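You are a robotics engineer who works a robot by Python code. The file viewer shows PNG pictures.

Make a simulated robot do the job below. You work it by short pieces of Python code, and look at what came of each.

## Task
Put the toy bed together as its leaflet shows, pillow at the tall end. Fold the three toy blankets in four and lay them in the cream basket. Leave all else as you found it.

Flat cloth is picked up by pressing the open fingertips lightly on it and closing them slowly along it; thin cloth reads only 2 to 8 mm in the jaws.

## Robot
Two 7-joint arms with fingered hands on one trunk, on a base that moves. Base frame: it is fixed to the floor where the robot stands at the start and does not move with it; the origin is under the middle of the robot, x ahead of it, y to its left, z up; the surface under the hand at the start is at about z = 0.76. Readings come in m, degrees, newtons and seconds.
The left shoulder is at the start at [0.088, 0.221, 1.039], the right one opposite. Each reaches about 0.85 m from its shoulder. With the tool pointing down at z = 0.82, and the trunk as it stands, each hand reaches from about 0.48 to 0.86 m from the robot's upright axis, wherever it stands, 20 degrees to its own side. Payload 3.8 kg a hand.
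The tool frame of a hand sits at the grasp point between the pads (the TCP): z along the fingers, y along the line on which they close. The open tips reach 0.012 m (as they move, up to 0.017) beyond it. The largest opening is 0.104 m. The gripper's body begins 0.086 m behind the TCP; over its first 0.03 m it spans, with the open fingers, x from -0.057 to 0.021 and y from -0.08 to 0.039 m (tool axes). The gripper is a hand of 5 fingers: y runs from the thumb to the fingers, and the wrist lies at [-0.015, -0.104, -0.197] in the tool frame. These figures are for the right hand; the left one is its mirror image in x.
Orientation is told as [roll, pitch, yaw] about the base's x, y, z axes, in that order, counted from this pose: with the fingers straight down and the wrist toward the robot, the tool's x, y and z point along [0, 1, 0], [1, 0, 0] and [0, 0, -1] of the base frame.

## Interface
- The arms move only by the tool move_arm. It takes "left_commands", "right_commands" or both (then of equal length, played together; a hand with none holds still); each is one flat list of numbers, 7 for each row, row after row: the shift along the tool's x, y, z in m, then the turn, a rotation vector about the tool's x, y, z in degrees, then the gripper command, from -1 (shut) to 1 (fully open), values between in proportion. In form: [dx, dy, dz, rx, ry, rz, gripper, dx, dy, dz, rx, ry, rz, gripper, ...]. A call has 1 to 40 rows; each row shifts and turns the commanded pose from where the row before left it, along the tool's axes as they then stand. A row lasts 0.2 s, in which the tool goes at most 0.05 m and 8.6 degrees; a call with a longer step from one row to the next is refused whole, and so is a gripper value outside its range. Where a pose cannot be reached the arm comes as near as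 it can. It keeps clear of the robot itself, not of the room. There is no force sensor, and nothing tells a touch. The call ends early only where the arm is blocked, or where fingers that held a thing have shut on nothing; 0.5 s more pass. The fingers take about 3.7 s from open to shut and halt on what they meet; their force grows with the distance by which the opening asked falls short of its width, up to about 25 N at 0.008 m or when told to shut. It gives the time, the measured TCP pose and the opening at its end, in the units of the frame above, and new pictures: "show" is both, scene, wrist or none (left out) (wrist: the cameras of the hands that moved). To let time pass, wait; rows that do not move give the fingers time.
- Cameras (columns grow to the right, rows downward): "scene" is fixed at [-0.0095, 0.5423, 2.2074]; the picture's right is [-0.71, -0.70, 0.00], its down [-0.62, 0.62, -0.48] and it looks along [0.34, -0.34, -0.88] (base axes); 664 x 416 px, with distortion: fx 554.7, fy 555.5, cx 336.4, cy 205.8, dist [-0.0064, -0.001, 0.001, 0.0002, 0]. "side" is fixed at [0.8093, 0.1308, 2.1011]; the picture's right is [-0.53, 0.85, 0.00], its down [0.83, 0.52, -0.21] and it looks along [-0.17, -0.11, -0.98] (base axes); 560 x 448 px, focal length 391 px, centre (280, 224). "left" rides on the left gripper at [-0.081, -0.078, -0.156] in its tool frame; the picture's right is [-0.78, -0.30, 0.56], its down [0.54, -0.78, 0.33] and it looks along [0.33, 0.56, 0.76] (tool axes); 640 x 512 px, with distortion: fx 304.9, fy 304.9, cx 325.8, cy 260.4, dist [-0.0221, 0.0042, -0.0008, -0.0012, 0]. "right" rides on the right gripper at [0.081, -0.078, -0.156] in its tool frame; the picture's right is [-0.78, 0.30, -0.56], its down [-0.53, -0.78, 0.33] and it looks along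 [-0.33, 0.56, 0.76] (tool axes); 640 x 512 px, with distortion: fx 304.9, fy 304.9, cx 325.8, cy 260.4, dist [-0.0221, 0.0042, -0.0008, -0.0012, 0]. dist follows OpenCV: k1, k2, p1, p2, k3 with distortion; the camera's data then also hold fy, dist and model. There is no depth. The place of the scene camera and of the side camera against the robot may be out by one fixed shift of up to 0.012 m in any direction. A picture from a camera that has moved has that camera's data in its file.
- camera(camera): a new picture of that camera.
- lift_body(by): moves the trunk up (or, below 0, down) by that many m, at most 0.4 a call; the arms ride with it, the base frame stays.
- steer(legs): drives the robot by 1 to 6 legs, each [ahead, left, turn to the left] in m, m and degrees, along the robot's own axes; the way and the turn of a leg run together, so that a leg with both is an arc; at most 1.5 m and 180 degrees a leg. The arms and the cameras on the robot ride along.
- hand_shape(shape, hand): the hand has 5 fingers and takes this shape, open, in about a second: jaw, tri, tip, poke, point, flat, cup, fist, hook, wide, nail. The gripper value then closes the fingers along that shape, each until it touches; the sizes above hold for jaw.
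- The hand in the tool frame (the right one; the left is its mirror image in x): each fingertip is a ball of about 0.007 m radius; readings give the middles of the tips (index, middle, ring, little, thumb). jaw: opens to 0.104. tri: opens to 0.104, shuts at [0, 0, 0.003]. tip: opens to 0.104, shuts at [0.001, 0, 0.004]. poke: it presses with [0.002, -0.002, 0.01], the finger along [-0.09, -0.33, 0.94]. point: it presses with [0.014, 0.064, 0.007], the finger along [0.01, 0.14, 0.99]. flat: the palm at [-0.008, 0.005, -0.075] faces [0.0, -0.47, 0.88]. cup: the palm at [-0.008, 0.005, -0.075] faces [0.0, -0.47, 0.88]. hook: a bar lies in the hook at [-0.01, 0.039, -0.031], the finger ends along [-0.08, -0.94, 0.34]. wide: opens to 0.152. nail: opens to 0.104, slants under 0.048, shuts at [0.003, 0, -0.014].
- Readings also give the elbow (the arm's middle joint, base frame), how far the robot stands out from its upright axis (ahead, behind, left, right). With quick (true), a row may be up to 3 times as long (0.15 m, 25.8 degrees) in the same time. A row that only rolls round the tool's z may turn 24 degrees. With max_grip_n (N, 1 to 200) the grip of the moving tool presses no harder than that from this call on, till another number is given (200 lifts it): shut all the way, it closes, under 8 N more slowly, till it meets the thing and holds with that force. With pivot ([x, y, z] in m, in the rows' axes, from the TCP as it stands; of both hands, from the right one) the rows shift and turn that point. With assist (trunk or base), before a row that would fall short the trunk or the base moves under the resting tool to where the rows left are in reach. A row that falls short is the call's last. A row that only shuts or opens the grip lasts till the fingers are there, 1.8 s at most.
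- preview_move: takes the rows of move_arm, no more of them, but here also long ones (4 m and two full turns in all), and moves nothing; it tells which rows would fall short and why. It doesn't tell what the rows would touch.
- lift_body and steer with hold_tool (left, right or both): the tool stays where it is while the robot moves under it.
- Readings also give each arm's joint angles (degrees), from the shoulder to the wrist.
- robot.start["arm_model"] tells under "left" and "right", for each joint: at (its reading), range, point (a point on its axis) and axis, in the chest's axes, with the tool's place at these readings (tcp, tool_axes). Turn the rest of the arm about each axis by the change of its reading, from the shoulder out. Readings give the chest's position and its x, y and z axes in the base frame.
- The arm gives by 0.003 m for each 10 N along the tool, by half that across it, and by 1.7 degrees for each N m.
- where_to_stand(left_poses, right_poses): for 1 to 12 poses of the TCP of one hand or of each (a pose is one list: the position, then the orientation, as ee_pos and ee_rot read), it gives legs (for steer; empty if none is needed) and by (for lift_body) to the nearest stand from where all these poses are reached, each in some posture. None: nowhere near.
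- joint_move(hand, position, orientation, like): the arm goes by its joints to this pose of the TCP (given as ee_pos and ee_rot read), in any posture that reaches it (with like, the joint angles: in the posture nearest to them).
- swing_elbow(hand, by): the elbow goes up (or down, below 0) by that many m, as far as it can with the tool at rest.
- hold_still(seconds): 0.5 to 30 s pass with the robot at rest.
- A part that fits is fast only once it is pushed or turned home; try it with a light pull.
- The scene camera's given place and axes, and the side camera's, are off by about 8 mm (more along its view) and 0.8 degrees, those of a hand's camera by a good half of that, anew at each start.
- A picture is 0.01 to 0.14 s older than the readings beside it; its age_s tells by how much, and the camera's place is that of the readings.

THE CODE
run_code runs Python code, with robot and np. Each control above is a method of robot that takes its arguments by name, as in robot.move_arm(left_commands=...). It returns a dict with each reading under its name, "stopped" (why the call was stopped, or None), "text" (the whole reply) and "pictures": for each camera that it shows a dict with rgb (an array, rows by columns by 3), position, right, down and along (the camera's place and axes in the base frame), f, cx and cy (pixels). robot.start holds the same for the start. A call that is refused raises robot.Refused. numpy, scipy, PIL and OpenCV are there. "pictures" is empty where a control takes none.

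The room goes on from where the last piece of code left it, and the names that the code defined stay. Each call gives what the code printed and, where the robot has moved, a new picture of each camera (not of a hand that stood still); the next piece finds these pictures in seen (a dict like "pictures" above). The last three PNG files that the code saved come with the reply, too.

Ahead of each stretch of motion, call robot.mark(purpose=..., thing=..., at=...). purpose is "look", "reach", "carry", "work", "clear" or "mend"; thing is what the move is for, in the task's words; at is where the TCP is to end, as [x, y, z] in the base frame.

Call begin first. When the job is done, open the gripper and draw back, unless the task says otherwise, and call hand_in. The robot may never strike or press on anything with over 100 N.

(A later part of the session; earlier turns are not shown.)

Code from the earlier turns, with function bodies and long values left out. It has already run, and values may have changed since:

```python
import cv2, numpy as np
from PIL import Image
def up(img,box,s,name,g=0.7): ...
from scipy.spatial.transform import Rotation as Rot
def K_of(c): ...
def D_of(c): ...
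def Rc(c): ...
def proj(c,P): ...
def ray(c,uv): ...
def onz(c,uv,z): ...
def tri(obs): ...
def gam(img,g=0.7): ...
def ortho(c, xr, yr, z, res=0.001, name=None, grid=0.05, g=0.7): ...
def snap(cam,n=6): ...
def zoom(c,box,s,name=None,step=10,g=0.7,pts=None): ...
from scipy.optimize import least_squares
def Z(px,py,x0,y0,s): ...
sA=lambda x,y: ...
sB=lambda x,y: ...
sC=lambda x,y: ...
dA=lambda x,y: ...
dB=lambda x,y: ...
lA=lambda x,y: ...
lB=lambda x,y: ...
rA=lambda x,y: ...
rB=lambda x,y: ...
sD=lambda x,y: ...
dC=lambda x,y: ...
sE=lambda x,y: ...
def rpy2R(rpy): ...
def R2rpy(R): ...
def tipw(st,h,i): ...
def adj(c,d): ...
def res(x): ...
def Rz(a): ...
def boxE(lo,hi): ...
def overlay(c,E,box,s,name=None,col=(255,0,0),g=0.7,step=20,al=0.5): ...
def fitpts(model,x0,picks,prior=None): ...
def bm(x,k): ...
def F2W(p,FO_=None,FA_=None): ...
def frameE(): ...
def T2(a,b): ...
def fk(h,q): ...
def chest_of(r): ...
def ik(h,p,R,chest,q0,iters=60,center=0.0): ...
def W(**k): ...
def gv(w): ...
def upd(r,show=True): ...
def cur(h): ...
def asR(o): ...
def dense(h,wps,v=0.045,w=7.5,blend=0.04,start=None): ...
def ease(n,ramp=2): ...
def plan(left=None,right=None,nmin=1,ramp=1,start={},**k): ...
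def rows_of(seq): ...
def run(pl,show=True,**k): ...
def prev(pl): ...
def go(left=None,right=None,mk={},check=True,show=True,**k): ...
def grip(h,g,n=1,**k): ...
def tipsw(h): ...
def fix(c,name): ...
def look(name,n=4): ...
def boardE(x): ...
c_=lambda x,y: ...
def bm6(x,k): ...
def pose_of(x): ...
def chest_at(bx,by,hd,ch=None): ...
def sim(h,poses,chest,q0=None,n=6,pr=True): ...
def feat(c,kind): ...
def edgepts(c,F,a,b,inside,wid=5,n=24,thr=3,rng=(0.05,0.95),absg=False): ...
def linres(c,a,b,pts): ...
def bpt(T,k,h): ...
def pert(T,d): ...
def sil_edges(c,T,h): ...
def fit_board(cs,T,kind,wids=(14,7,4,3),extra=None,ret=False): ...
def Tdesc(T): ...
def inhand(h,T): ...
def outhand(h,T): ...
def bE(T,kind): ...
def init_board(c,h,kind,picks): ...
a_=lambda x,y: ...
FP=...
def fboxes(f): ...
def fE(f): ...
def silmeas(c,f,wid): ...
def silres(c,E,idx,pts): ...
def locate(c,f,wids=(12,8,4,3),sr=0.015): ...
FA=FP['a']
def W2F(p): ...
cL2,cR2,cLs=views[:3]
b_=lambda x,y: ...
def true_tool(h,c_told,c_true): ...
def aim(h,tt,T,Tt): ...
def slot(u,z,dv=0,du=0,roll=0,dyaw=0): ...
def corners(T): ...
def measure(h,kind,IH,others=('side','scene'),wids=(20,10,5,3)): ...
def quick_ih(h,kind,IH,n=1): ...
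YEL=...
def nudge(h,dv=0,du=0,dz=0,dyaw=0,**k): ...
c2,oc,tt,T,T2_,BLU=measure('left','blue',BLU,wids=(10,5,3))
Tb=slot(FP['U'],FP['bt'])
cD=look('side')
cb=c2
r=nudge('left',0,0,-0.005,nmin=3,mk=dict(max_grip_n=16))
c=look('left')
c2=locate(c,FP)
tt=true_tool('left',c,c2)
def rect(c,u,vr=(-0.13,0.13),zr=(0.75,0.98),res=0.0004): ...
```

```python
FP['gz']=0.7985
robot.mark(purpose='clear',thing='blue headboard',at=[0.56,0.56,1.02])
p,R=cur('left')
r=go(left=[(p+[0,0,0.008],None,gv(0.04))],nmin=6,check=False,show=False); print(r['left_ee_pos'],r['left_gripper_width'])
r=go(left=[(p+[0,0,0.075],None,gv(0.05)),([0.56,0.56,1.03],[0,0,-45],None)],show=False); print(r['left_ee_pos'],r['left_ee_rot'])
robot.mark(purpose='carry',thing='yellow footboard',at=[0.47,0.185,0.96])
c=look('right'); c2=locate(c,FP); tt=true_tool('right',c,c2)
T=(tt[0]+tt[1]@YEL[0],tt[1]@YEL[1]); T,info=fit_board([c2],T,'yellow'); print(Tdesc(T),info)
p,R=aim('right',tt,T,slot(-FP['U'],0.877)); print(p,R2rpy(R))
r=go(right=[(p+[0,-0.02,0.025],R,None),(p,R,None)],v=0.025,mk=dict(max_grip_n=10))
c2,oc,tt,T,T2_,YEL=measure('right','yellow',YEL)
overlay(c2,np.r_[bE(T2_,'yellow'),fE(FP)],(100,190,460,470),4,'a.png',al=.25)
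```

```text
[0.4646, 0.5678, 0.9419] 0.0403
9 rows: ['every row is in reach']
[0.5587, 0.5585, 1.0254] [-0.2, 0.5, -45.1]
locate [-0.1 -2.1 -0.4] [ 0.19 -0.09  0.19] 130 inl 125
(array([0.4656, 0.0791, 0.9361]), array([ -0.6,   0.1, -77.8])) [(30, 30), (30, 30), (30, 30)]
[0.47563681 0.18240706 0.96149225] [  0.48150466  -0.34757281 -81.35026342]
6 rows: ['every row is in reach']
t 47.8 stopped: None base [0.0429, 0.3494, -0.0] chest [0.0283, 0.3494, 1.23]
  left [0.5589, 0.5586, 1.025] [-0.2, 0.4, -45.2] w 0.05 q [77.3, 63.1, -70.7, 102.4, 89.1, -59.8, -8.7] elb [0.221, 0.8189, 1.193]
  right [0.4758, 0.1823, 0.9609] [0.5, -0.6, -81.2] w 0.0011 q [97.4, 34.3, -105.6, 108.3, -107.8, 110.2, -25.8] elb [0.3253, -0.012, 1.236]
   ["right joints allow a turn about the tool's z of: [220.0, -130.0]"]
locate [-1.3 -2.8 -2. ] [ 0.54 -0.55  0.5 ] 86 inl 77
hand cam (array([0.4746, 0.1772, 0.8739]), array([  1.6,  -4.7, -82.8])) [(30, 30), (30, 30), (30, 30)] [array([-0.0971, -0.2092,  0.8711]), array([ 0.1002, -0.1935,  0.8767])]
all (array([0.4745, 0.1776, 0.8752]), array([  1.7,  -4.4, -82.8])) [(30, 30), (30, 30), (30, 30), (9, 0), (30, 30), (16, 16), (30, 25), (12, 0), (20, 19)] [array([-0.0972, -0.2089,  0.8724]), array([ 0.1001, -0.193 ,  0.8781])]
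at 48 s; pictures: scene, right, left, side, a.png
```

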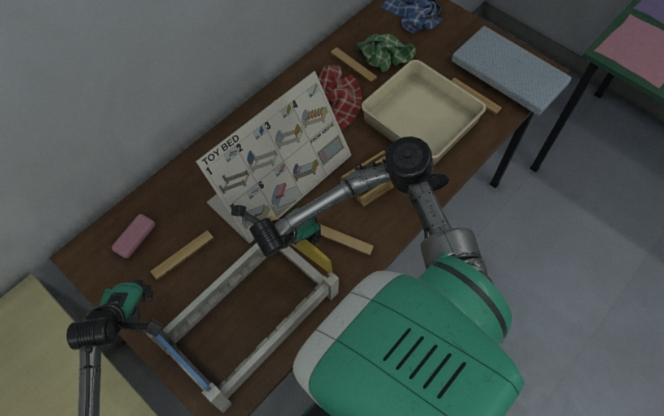

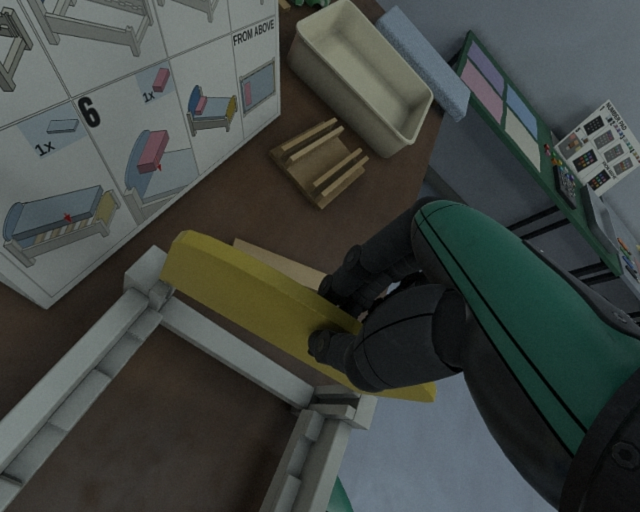

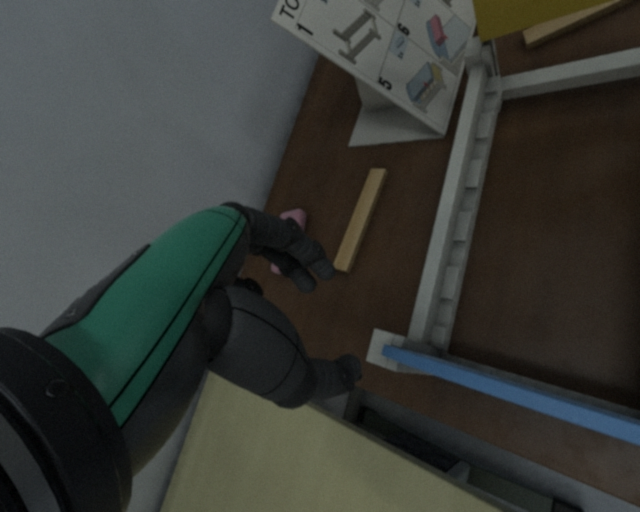

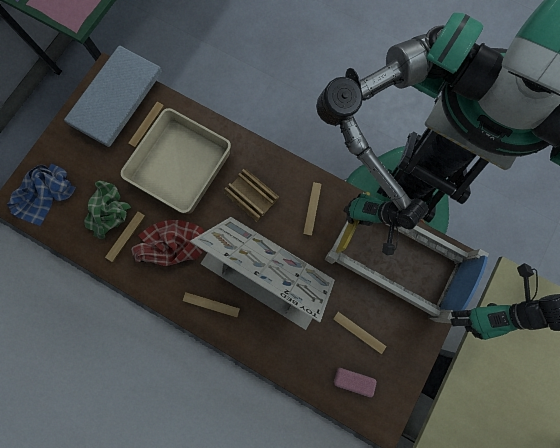

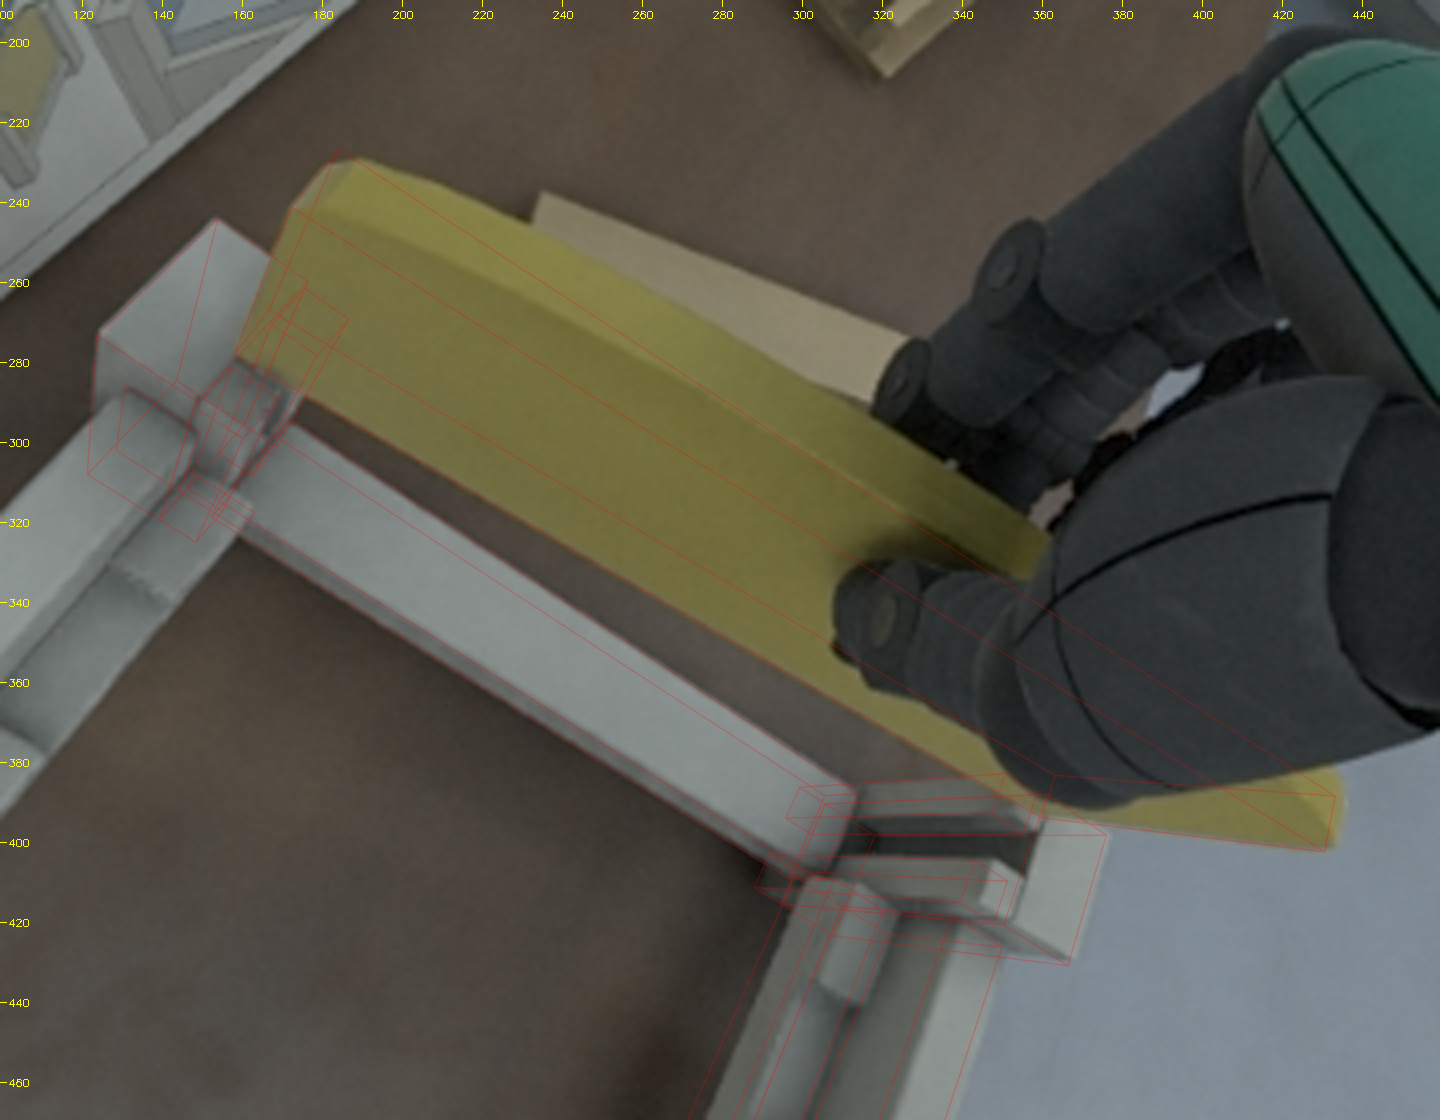

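```python
robot.mark(purpose='work',thing='yellow footboard',at=[0.475,0.185,0.885])
p,R=aim('right',tt,T2_,slot(-FP['U'],0.8715)); print(p,R2rpy(R))
r=go(right=[(p,R,None)],nmin=5,show=False); print(r['right_ee_pos'],r['right_ee_rot'],r['right_joint angles'])
c2,oc,tt,T,T2_,YEL=measure('right','yellow',YEL)
a=zoom(c2,(110,230,200,320),8);b=zoom(c2,(300,360,390,450),8); Image.fromarray(np.hstack([a,b])).save('a.png')
```

```text
[0.47690882 0.18084883 0.95702999] [ -0.95553432   3.82133802 -85.82401567]
5 rows: ['every row is in reach']
[0.4762, 0.181, 0.9571] [-1.1, 4.1, -86.1] [103.8, 34.2, -112.3, 106.1, -98.6, 102.4, -24.0]
locate [-1.7  0.4 -0.7] [ 0.12 -0.73  0.2 ] 80 inl 69
hand cam (array([0.4708, 0.1845, 0.8702]), array([ -0.8,  -0.1, -89.9])) [(30, 30), (30, 30), (30, 30)] [array([-0.1008, -0.1892,  0.8716]), array([ 0.097 , -0.1985,  0.8689])]
all (array([0.4708, 0.1848, 0.8714]), array([ -0.8,   0.1, -89.9])) [(30, 30), (30, 30), (30, 30), (19, 19), (30, 30), (19, 15), (30, 30), (0, 0), (24, 24)] [array([-0.1008, -0.189 ,  0.8728]), array([ 0.097 , -0.1982,  0.8701])]
at 49 s; pictures: scene, right, side, a.png
```

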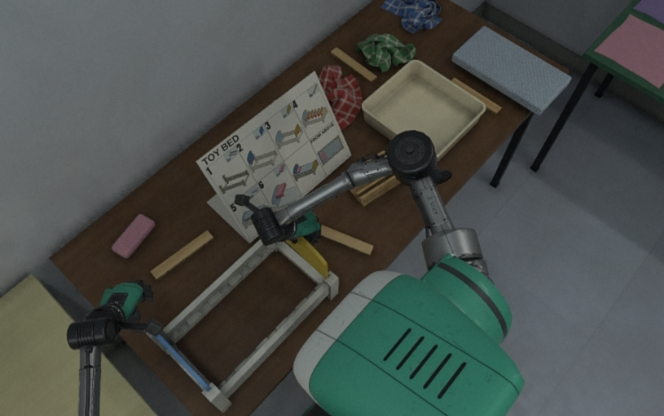

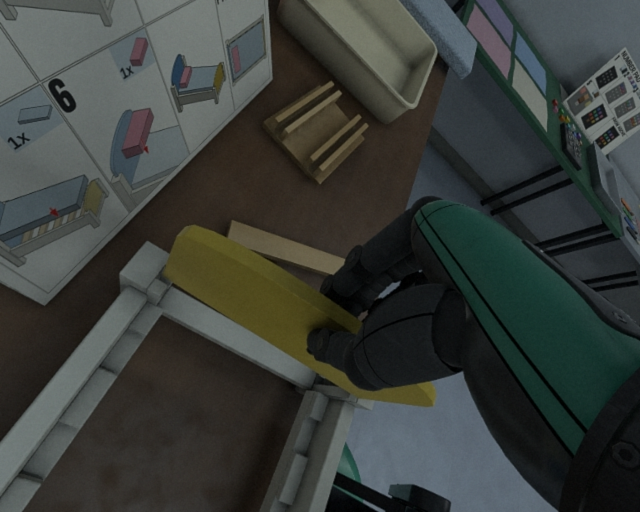

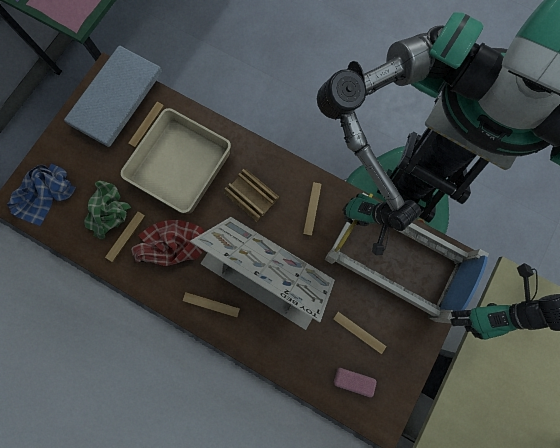

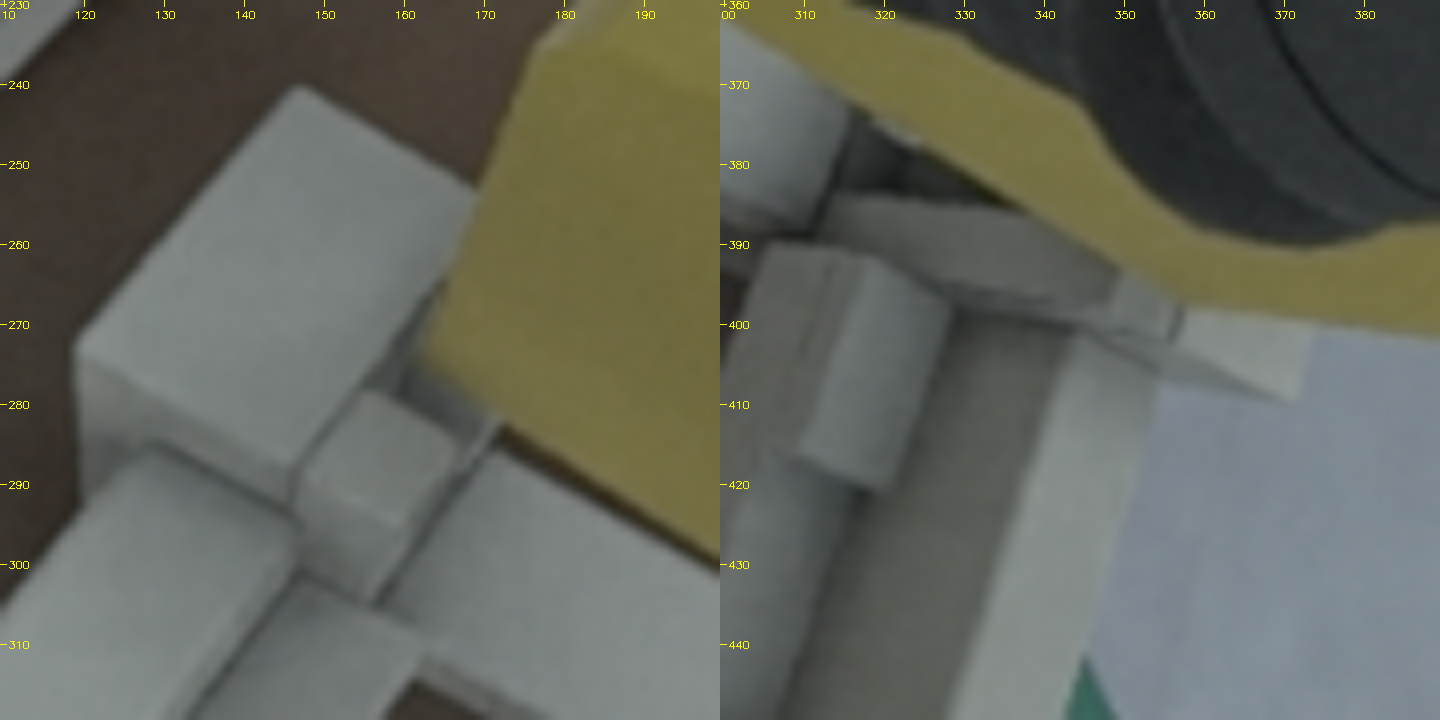

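```python
def locate(c,f,wids=(12,8,4,3),sr=0.015,pk=[]):
    d0=np.zeros(6)
    def pr(d): return np.concatenate([np.zeros(0)]+[(proj(adj(c,d),F2W(P))[0]-uv)*3 for P,uv in pk])
    if pk: d0=least_squares(lambda d:np.r_[pr(d),d[:3]/0.006,d[3:]/sr],d0,x_scale=0.005).x
    for wid in wids:
        idx,pts=silmeas(adj(c,d0),f,wid); E=fE(f)
        s=least_squares(lambda d:np.r_[silres(adj(c,d),E,idx,pts),pr(d)/2,pr(d)/2,pr(d)/2,pr(d)/2,d[:3]/0.006,d[3:]/sr],d0,loss='cauchy',f_scale=max(0.6,wid/4),x_scale=0.005); d0=s.x
    rr=silres(adj(c,d0),E,idx,pts); print('locate',(d0[:3]*1000).round(1),np.degrees(d0[3:]).round(2),len(idx),'inl',(np.abs(rr)<0.7).sum(),(pr(d0)/3).round(1))
    return adj(c,d0)
a_=lambda x,y:Z(x,y,110,230,8); b_=lambda x,y:Z(x-720,y,300,360,8)
zf=FP['zf']
pk=[([.1203,-.2112,zf],a_(298,85)),([.1203,-.1806,zf],a_(73,347)),([.1003,-.1806,zf],a_(292,472)),([-.1203,-.1806,zf],b_(1298,402)),([-.1003,-.1806,zf],b_(1172,345))]
c=look('right'); c2=locate(c,FP,(4,3),pk=pk); tt=true_tool('right',c,c2)
T,info=fit_board([c2],T,'yellow',(5,3)); print(Tdesc(T),info,corners(T))
T2_,info=fit_board([c2]+oc,T,'yellow',(4,3)); print(Tdesc(T2_),info,corners(T2_))
ref=(c,c2)
p,R=aim('right',tt,T2_,slot(-FP['U'],0.870)); print(p,R2rpy(R))
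r=go(right=[(p,R,None)],nmin=5,show=False,check=False); print(r['right_ee_pos'],r['right_ee_rot'])
c=look('right'); 
def carry_corr(ref,c):
    d=np.r_[ref[1]['position']-ref[0]['position'],Rot.from_matrix(Rc(ref[1]).T@Rc(ref[0])).as_rotvec()]; return adj(c,d)
c2=carry_corr(ref,c); T,info=fit_board([c2],slot(-FP['U'],0.870),'yellow',(10,5,3)); print(Tdesc(T),info,corners(T))
a=zoom(c2,(110,230,200,320),8,pts=proj(c2,F2W([P for P,_ in pk])));b=zoom(c2,(300,360,390,450),8,pts=proj(c2,F2W([P for P,_ in pk]))); Image.fromarray(np.hstack([a,b])).save('a.png')
```

```text
locate [-2.9 -0.4 -3.5] [ 0.18 -1.05  0.24] 83 inl 54 [ 0.2 -0.5 -0.3  0.3  0.  -0.1 -0.1  1.  -0.1 -0.3]
(array([0.471 , 0.1839, 0.867 ]), array([ -0.5,   0. , -89.9])) [(30, 30), (30, 30), (30, 30)] [array([-0.1006, -0.1899,  0.8678]), array([ 0.0972, -0.1991,  0.8662])]
(array([0.4709, 0.1843, 0.869 ]), array([ -0.4,   0.2, -89.8])) [(30, 30), (30, 30), (30, 30), (18, 14), (30, 30), (19, 10), (30, 30), (0, 0), (24, 24)] [array([-0.1007, -0.1897,  0.8698]), array([ 0.0971, -0.1984,  0.8683])]
[0.47760726 0.17977214 0.9581106 ] [ -0.68388253   3.94290544 -83.54149365]
[0.4787, 0.18, 0.9584] [-0.5, 4.1, -83.7]
(array([0.4742, 0.1827, 0.8683]), array([  0. ,   0.1, -88. ])) [(30, 30), (30, 30), (30, 30)] [array([-0.0976, -0.1945,  0.8683]), array([ 0.1004, -0.1972,  0.8684])]
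at 51 s; pictures: scene, side, a.png
```

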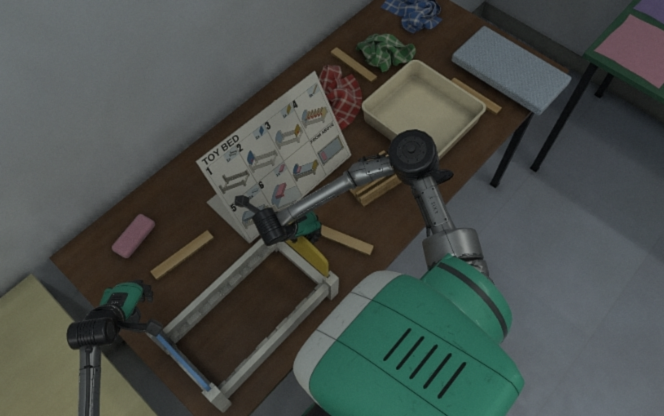

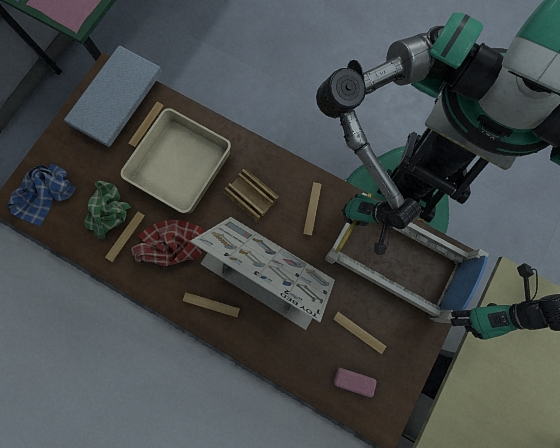

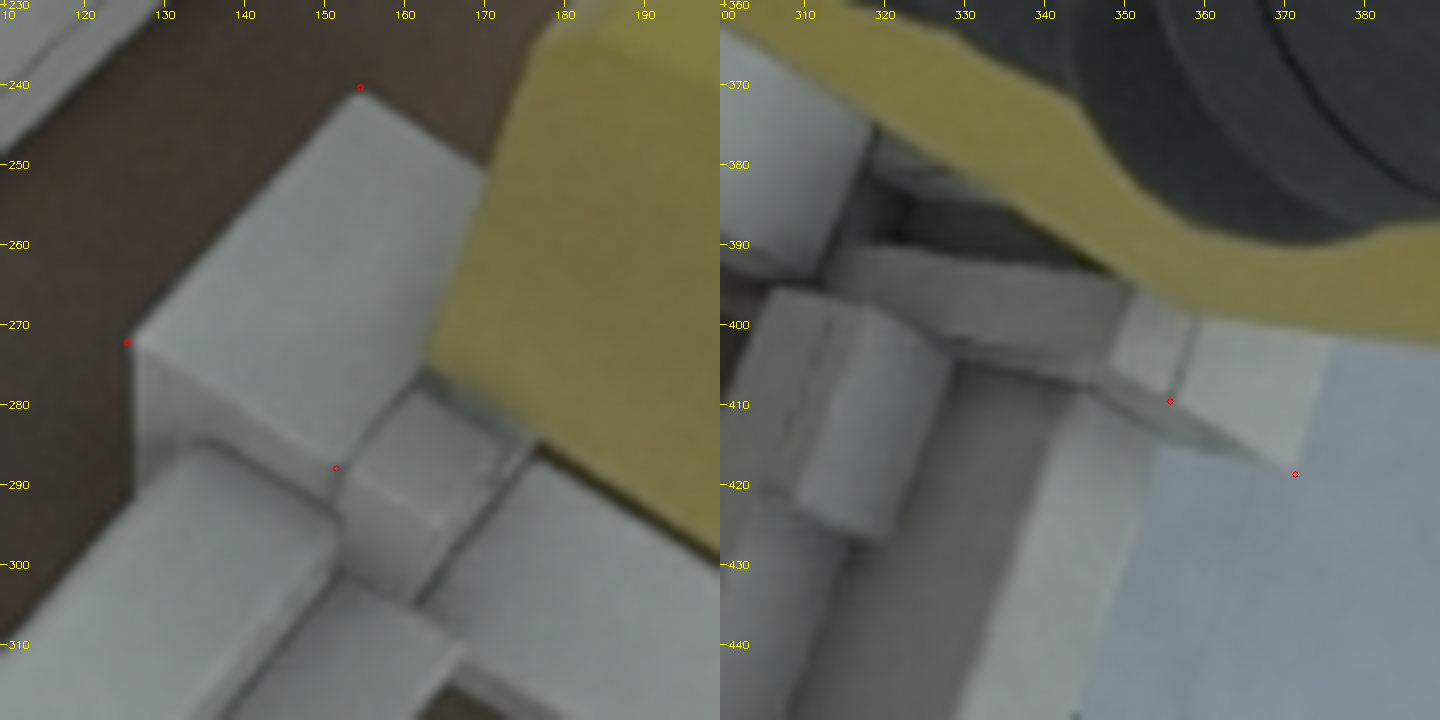

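```python
p,R=cur('right'); p1=p+Rz(FA)@[-0.0012,-0.0003,0]; R1=Rz(0.95)@R
pl=plan(right=[(p1,R1,None)],nmin=3); pl2=plan(right=[(p1+[0,0,-0.013],R1,None)],nmin=5,start={'right':(p1,R1)})
pl['right']+=pl2['right'][1:]
r=run(pl,False); print(r['right_ee_pos'],r['right_ee_rot'],p1+[0,0,-.013],R2rpy(R1))
c=look('right'); c2=carry_corr(ref,c); T,info=fit_board([c2],slot(-FP['U'],0.857),'yellow',(8,5,3)); print(Tdesc(T),info,corners(T))
a=zoom(c2,(110,220,200,310),8);b=zoom(c2,(300,360,390,450),8); Image.fromarray(np.hstack([a,b])).save('a.png')
```

```text
[0.4769, 0.1794, 0.9454] [-0.7, 4.2, -82.7] [0.47751573 0.17964293 0.9454    ] [ -0.5    4.1  -82.75]
(array([0.4636, 0.1846, 0.8562]), array([ -6.5,   2.3, -89.5])) [(30, 30), (30, 30), (30, 30)] [array([-0.1074, -0.1901,  0.8674]), array([ 0.0892, -0.1969,  0.8449])]
at 53 s; pictures: scene, right, side, a.png
```

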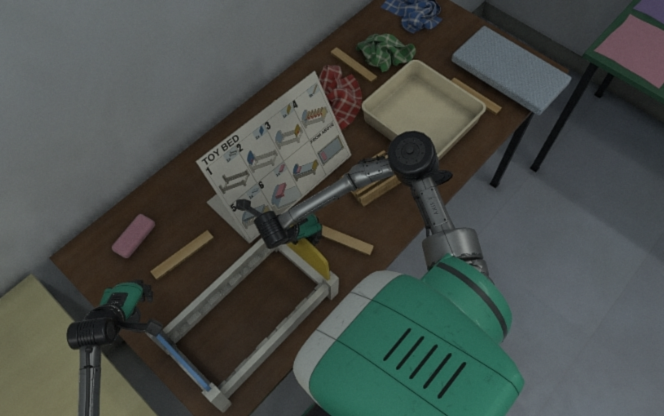

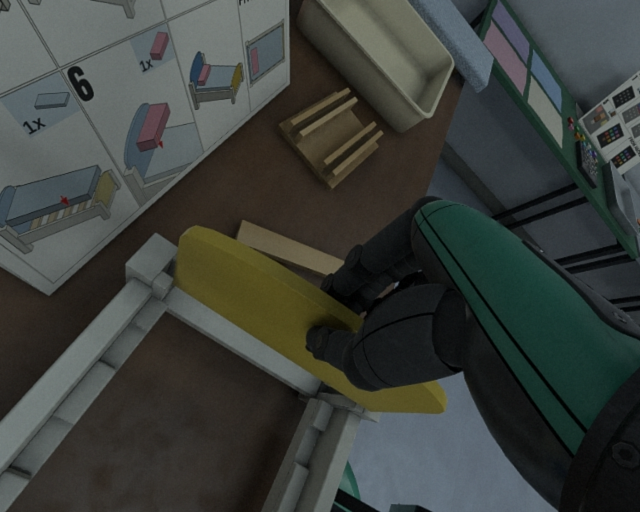

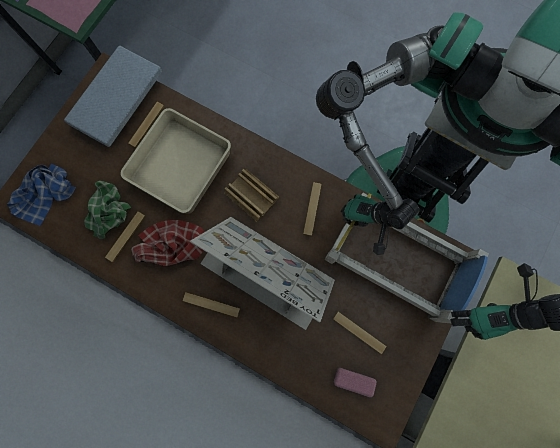

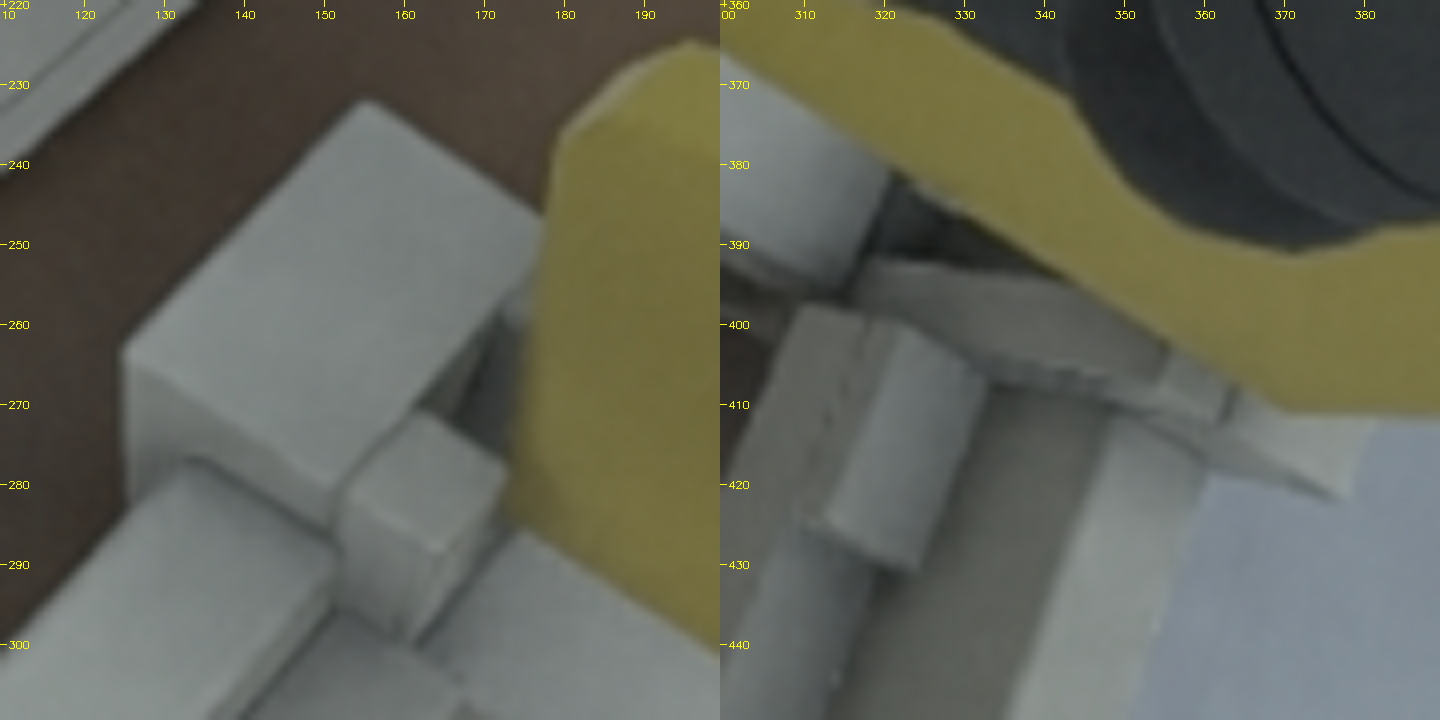

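```python
robot.mark(purpose='mend',thing='yellow footboard',at=[0.48,0.178,0.95])
tt=true_tool('right',c,c2)
p,R=aim('right',tt,T,slot(-FP['U'],0.8625,roll=-4.0,dv=-0.0005,du=-0.0003)); print(p,R2rpy(R))
r=go(right=[(p,R,None)],nmin=6,show=False,check=False); print(r['right_ee_pos'],r['right_ee_rot'])
c=look('right'); c2=carry_corr(ref,c); T,info=fit_board([c2],slot(-FP['U'],0.8625,roll=-4),'yellow',(10,5,3)); print(Tdesc(T),info,corners(T))
a=zoom(c2,(110,220,200,310),8,pts=proj(c2,F2W([P for P,_ in pk])));b=zoom(c2,(300,360,390,450),8,pts=proj(c2,F2W([P for P,_ in pk]))); Image.fromarray(np.hstack([a,b])).save('a.png')
```

```text
[0.48205186 0.18082432 0.95232109] [  1.53938387   1.67817488 -80.35719591]
[0.4816, 0.1812, 0.9525] [1.5, 1.6, -80.2]
(array([0.4729, 0.1823, 0.8625]), array([ -3.1,  -0.4, -86.9])) [(30, 30), (29, 29), (30, 29)] [array([-0.0988, -0.1968,  0.8678]), array([ 0.0989, -0.1956,  0.8572])]
at 55 s; pictures: scene, right, side, a.png
```

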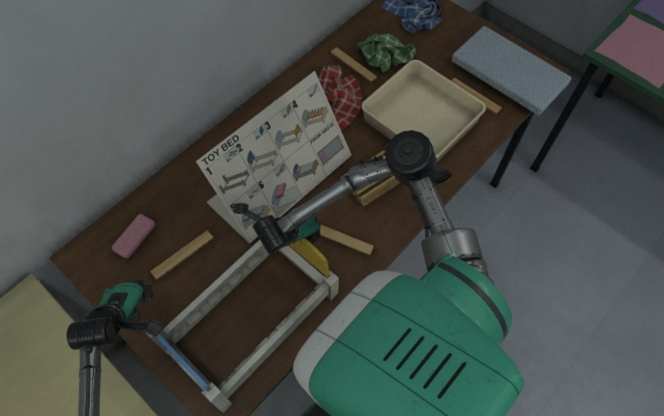

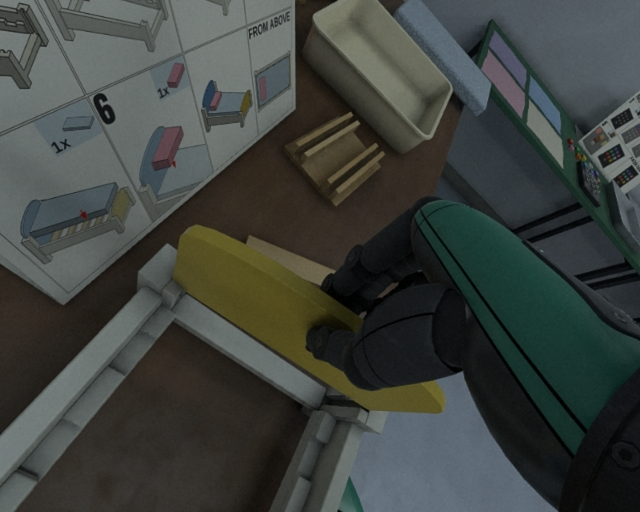

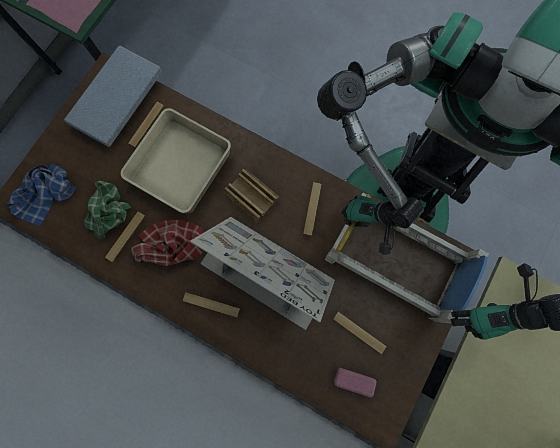

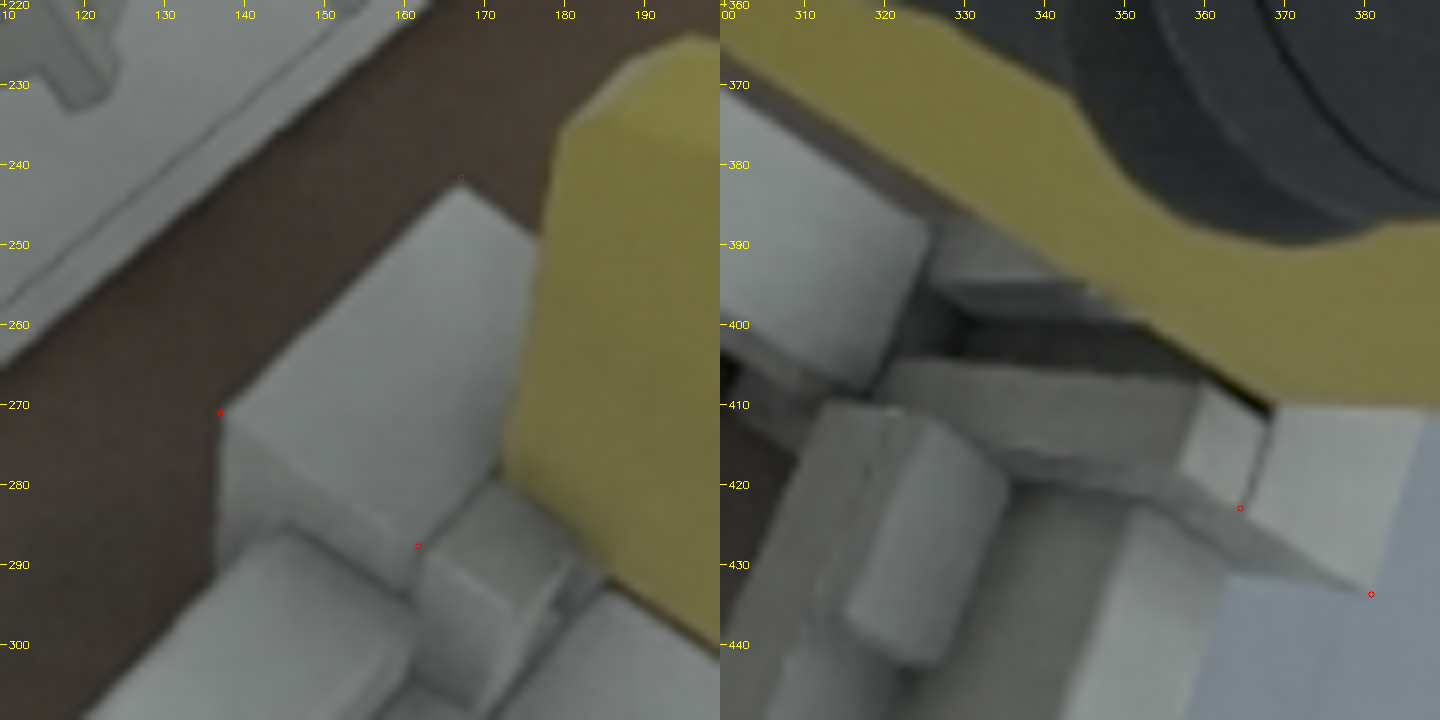

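```python
robot.mark(purpose='work',thing='yellow footboard',at=[0.48,0.18,0.885])
tt=true_tool('right',c,c2)
p,R=aim('right',tt,T,slot(-FP['U'],0.855,roll=0,dv=0.0002,du=0.0,dyaw=0.1)); print(p,R2rpy(R))
r=go(right=[(p,R,None)],nmin=6,show=False,check=False); print(r['right_ee_pos'],r['right_ee_rot'])
c=look('right'); c2=carry_corr(ref,c); T,info=fit_board([c2],slot(-FP['U'],0.855),'yellow',(8,5,3)); print(Tdesc(T),info,corners(T))
a=zoom(c2,(110,220,200,310),8);b=zoom(c2,(300,360,390,450),8); Image.fromarray(np.hstack([a,b])).save('a.png')
```

```text
[0.47706063 0.18073393 0.94541276] [  4.57286293   1.57170695 -80.35979091]
[0.4771, 0.1809, 0.9453] [4.5, 1.4, -80.2]
(array([0.4733, 0.1822, 0.8554]), array([  0.3,  -0.3, -86.9])) [(30, 29), (29, 29), (30, 30)] [array([-0.0985, -0.197 ,  0.8549]), array([ 0.0995, -0.1956,  0.8559])]
at 56 s; pictures: scene, right, side, a.png
```

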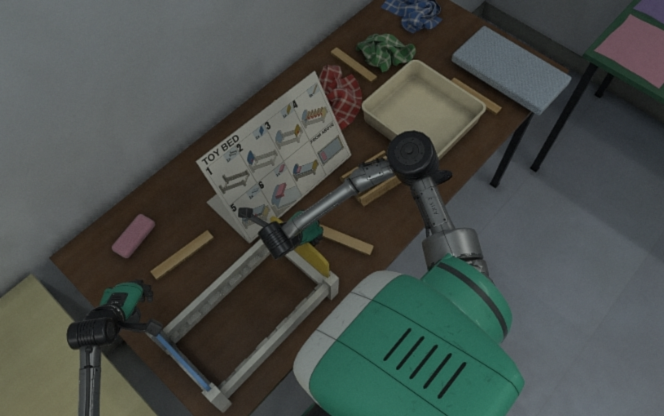

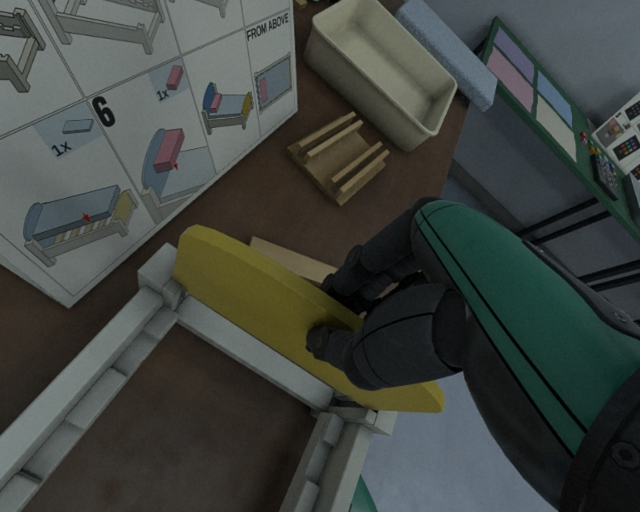

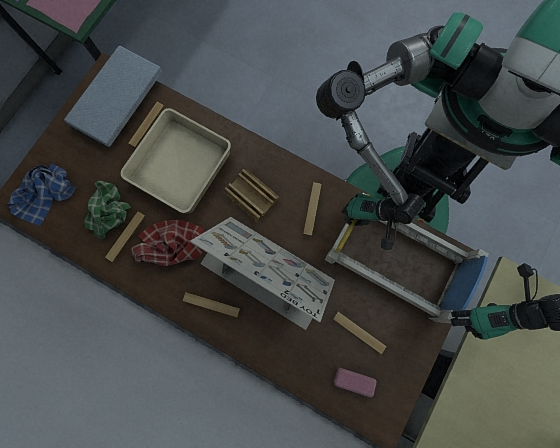

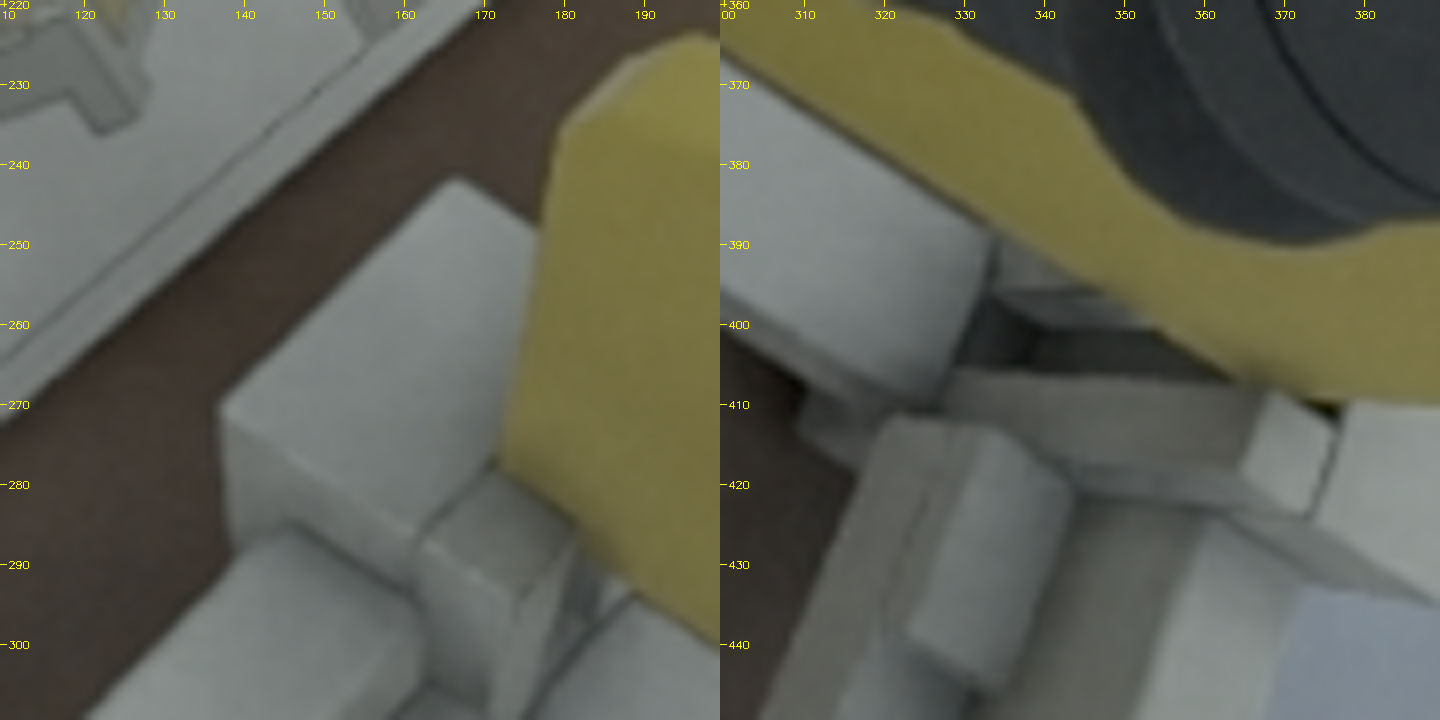

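```python
p,R=cur('right'); pt=p+[0,0,-0.0625]
r=go(right=[(pt,R,None)],v=0.008,show=False); print(r['right_ee_pos'],r['right_ee_rot'],pt,r['stopped'])
c=look('right'); c2=carry_corr(ref,c)
Image.fromarray(rect(c2,-FP['U']+0.005,zr=(0.76,0.92),res=0.0003)).save('a.png')
```

```text
9 rows: ['every row is in reach']
[0.4774, 0.1802, 0.8856] [4.7, 1.4, -80.2] [0.4771 0.1809 0.8828] None
at 58 s; pictures: scene, right, side, a.png
```

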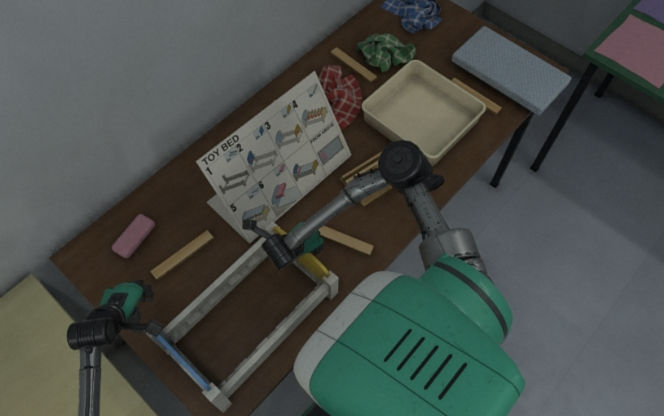

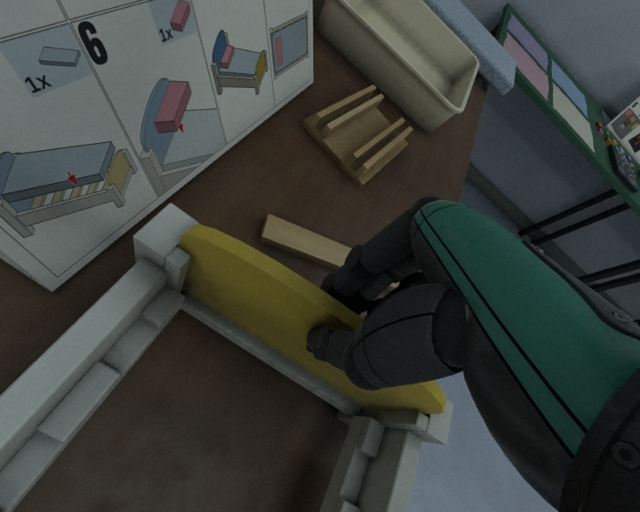

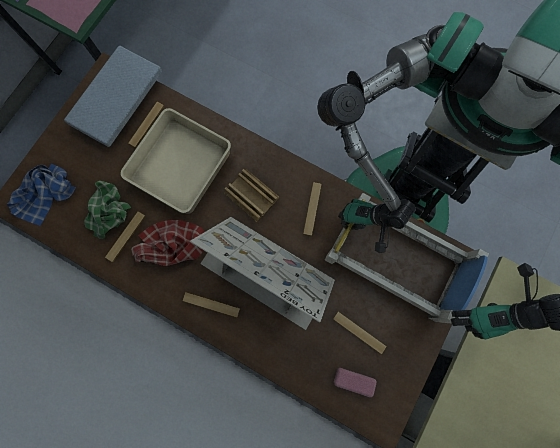

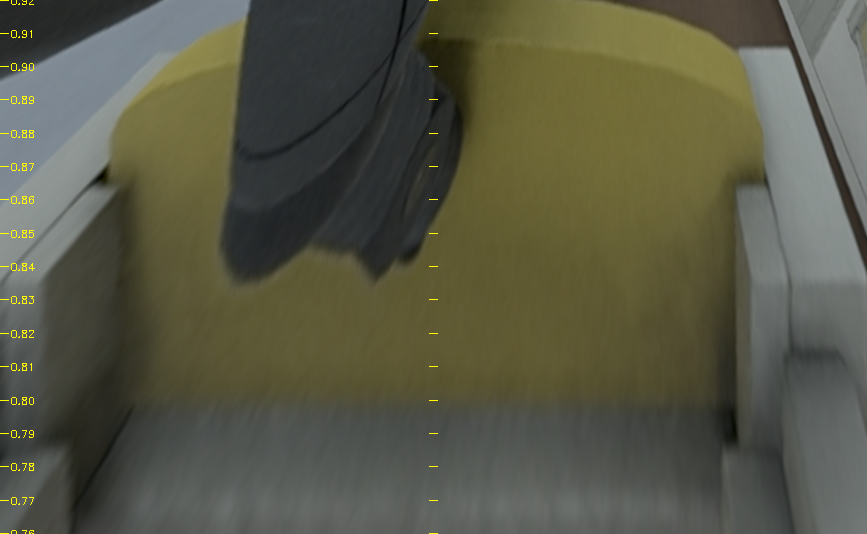

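```python
cRy=c2
robot.mark(purpose='clear',thing='yellow footboard',at=[0.47,0.14,1.0])
r=go(right=[(pt+[0,0,0.003],R,gv(0.04))],nmin=6,check=False,show=False,start={'right':(pt,R)})
r=go(right=[(pt+[0,0,0.06],R,gv(0.05)),([0.50,0.10,1.03],[0,0,-45],None)],start={'right':(pt+[0,0,0.003],R)})
cL=look('left'); cL2=locate(cL,FP)
def forth(c,z,vr=(-0.13,0.13),ur=(-0.22,0.22),res=0.0003,g=0.7):
    V,U=np.meshgrid(np.arange(vr[1],vr[0],-res),np.arange(ur[1],ur[0],-res),indexing='ij')
    uv=proj(c,F2W(np.c_[V.ravel(),U.ravel(),np.full(V.size,z)])).reshape(V.shape+(2,)).astype(np.float32)
    im=gam(cv2.remap(c['rgb'],uv[...,0],uv[...,1],cv2.INTER_CUBIC),g).copy()
    for u in np.arange(np.ceil(ur[0]*50)/50,ur[1],0.02):
        k=int((ur[1]-u)/res); cv2.line(im,(k,0),(k,8),(255,255,0),1); cv2.putText(im,'%.2f'%u,(k-14,20),0,0.35,(255,255,0),1)
    for v in np.arange(np.ceil(vr[0]*100)/100,vr[1],0.01 if res<0.0005 else 0.02):
        k=int((vr[1]-v)/res); cv2.line(im,(0,k),(8,k),(255,255,0),1); cv2.putText(im,'%.2f'%v,(10,k+4),0,0.35,(255,255,0),1)
    return im
Image.fromarray(np.vstack([forth(cL2,0.8186,(0.06,0.12)),forth(cRy,0.8186,(0.06,0.12)),forth(cLs,0.8186,(0.06,0.12)),forth(cb,0.8186,(-0.12,-0.06)),forth(cRy,0.8186,(-0.12,-0.06))])).save('a.png')
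```

```text
8 rows: ['every row is in reach']
t 62.7 stopped: None base [0.0429, 0.3494, -0.0] chest [0.0276, 0.3497, 1.2318]
  left [0.559, 0.5586, 1.025] [-0.2, 0.4, -45.2] w 0.05 q [77.0, 63.1, -70.8, 102.3, 89.0, -59.5, -8.7] elb [0.2198, 0.8191, 1.194]
  right [0.4992, 0.099, 1.0298] [0.1, -0.1, -45.0] w 0.05 q [119.4, 57.9, -118.5, 123.2, -117.5, 89.5, -69.7] elb [0.2338, -0.105, 1.2939]
   ["right joints allow a turn about the tool's z of: [270.0, -70.0]"]
locate [-2.3  0.7 -1.2] [ 0.35  0.63 -0.26] 151 inl 146 []
at 63 s; pictures: scene, right, side, a.png
```

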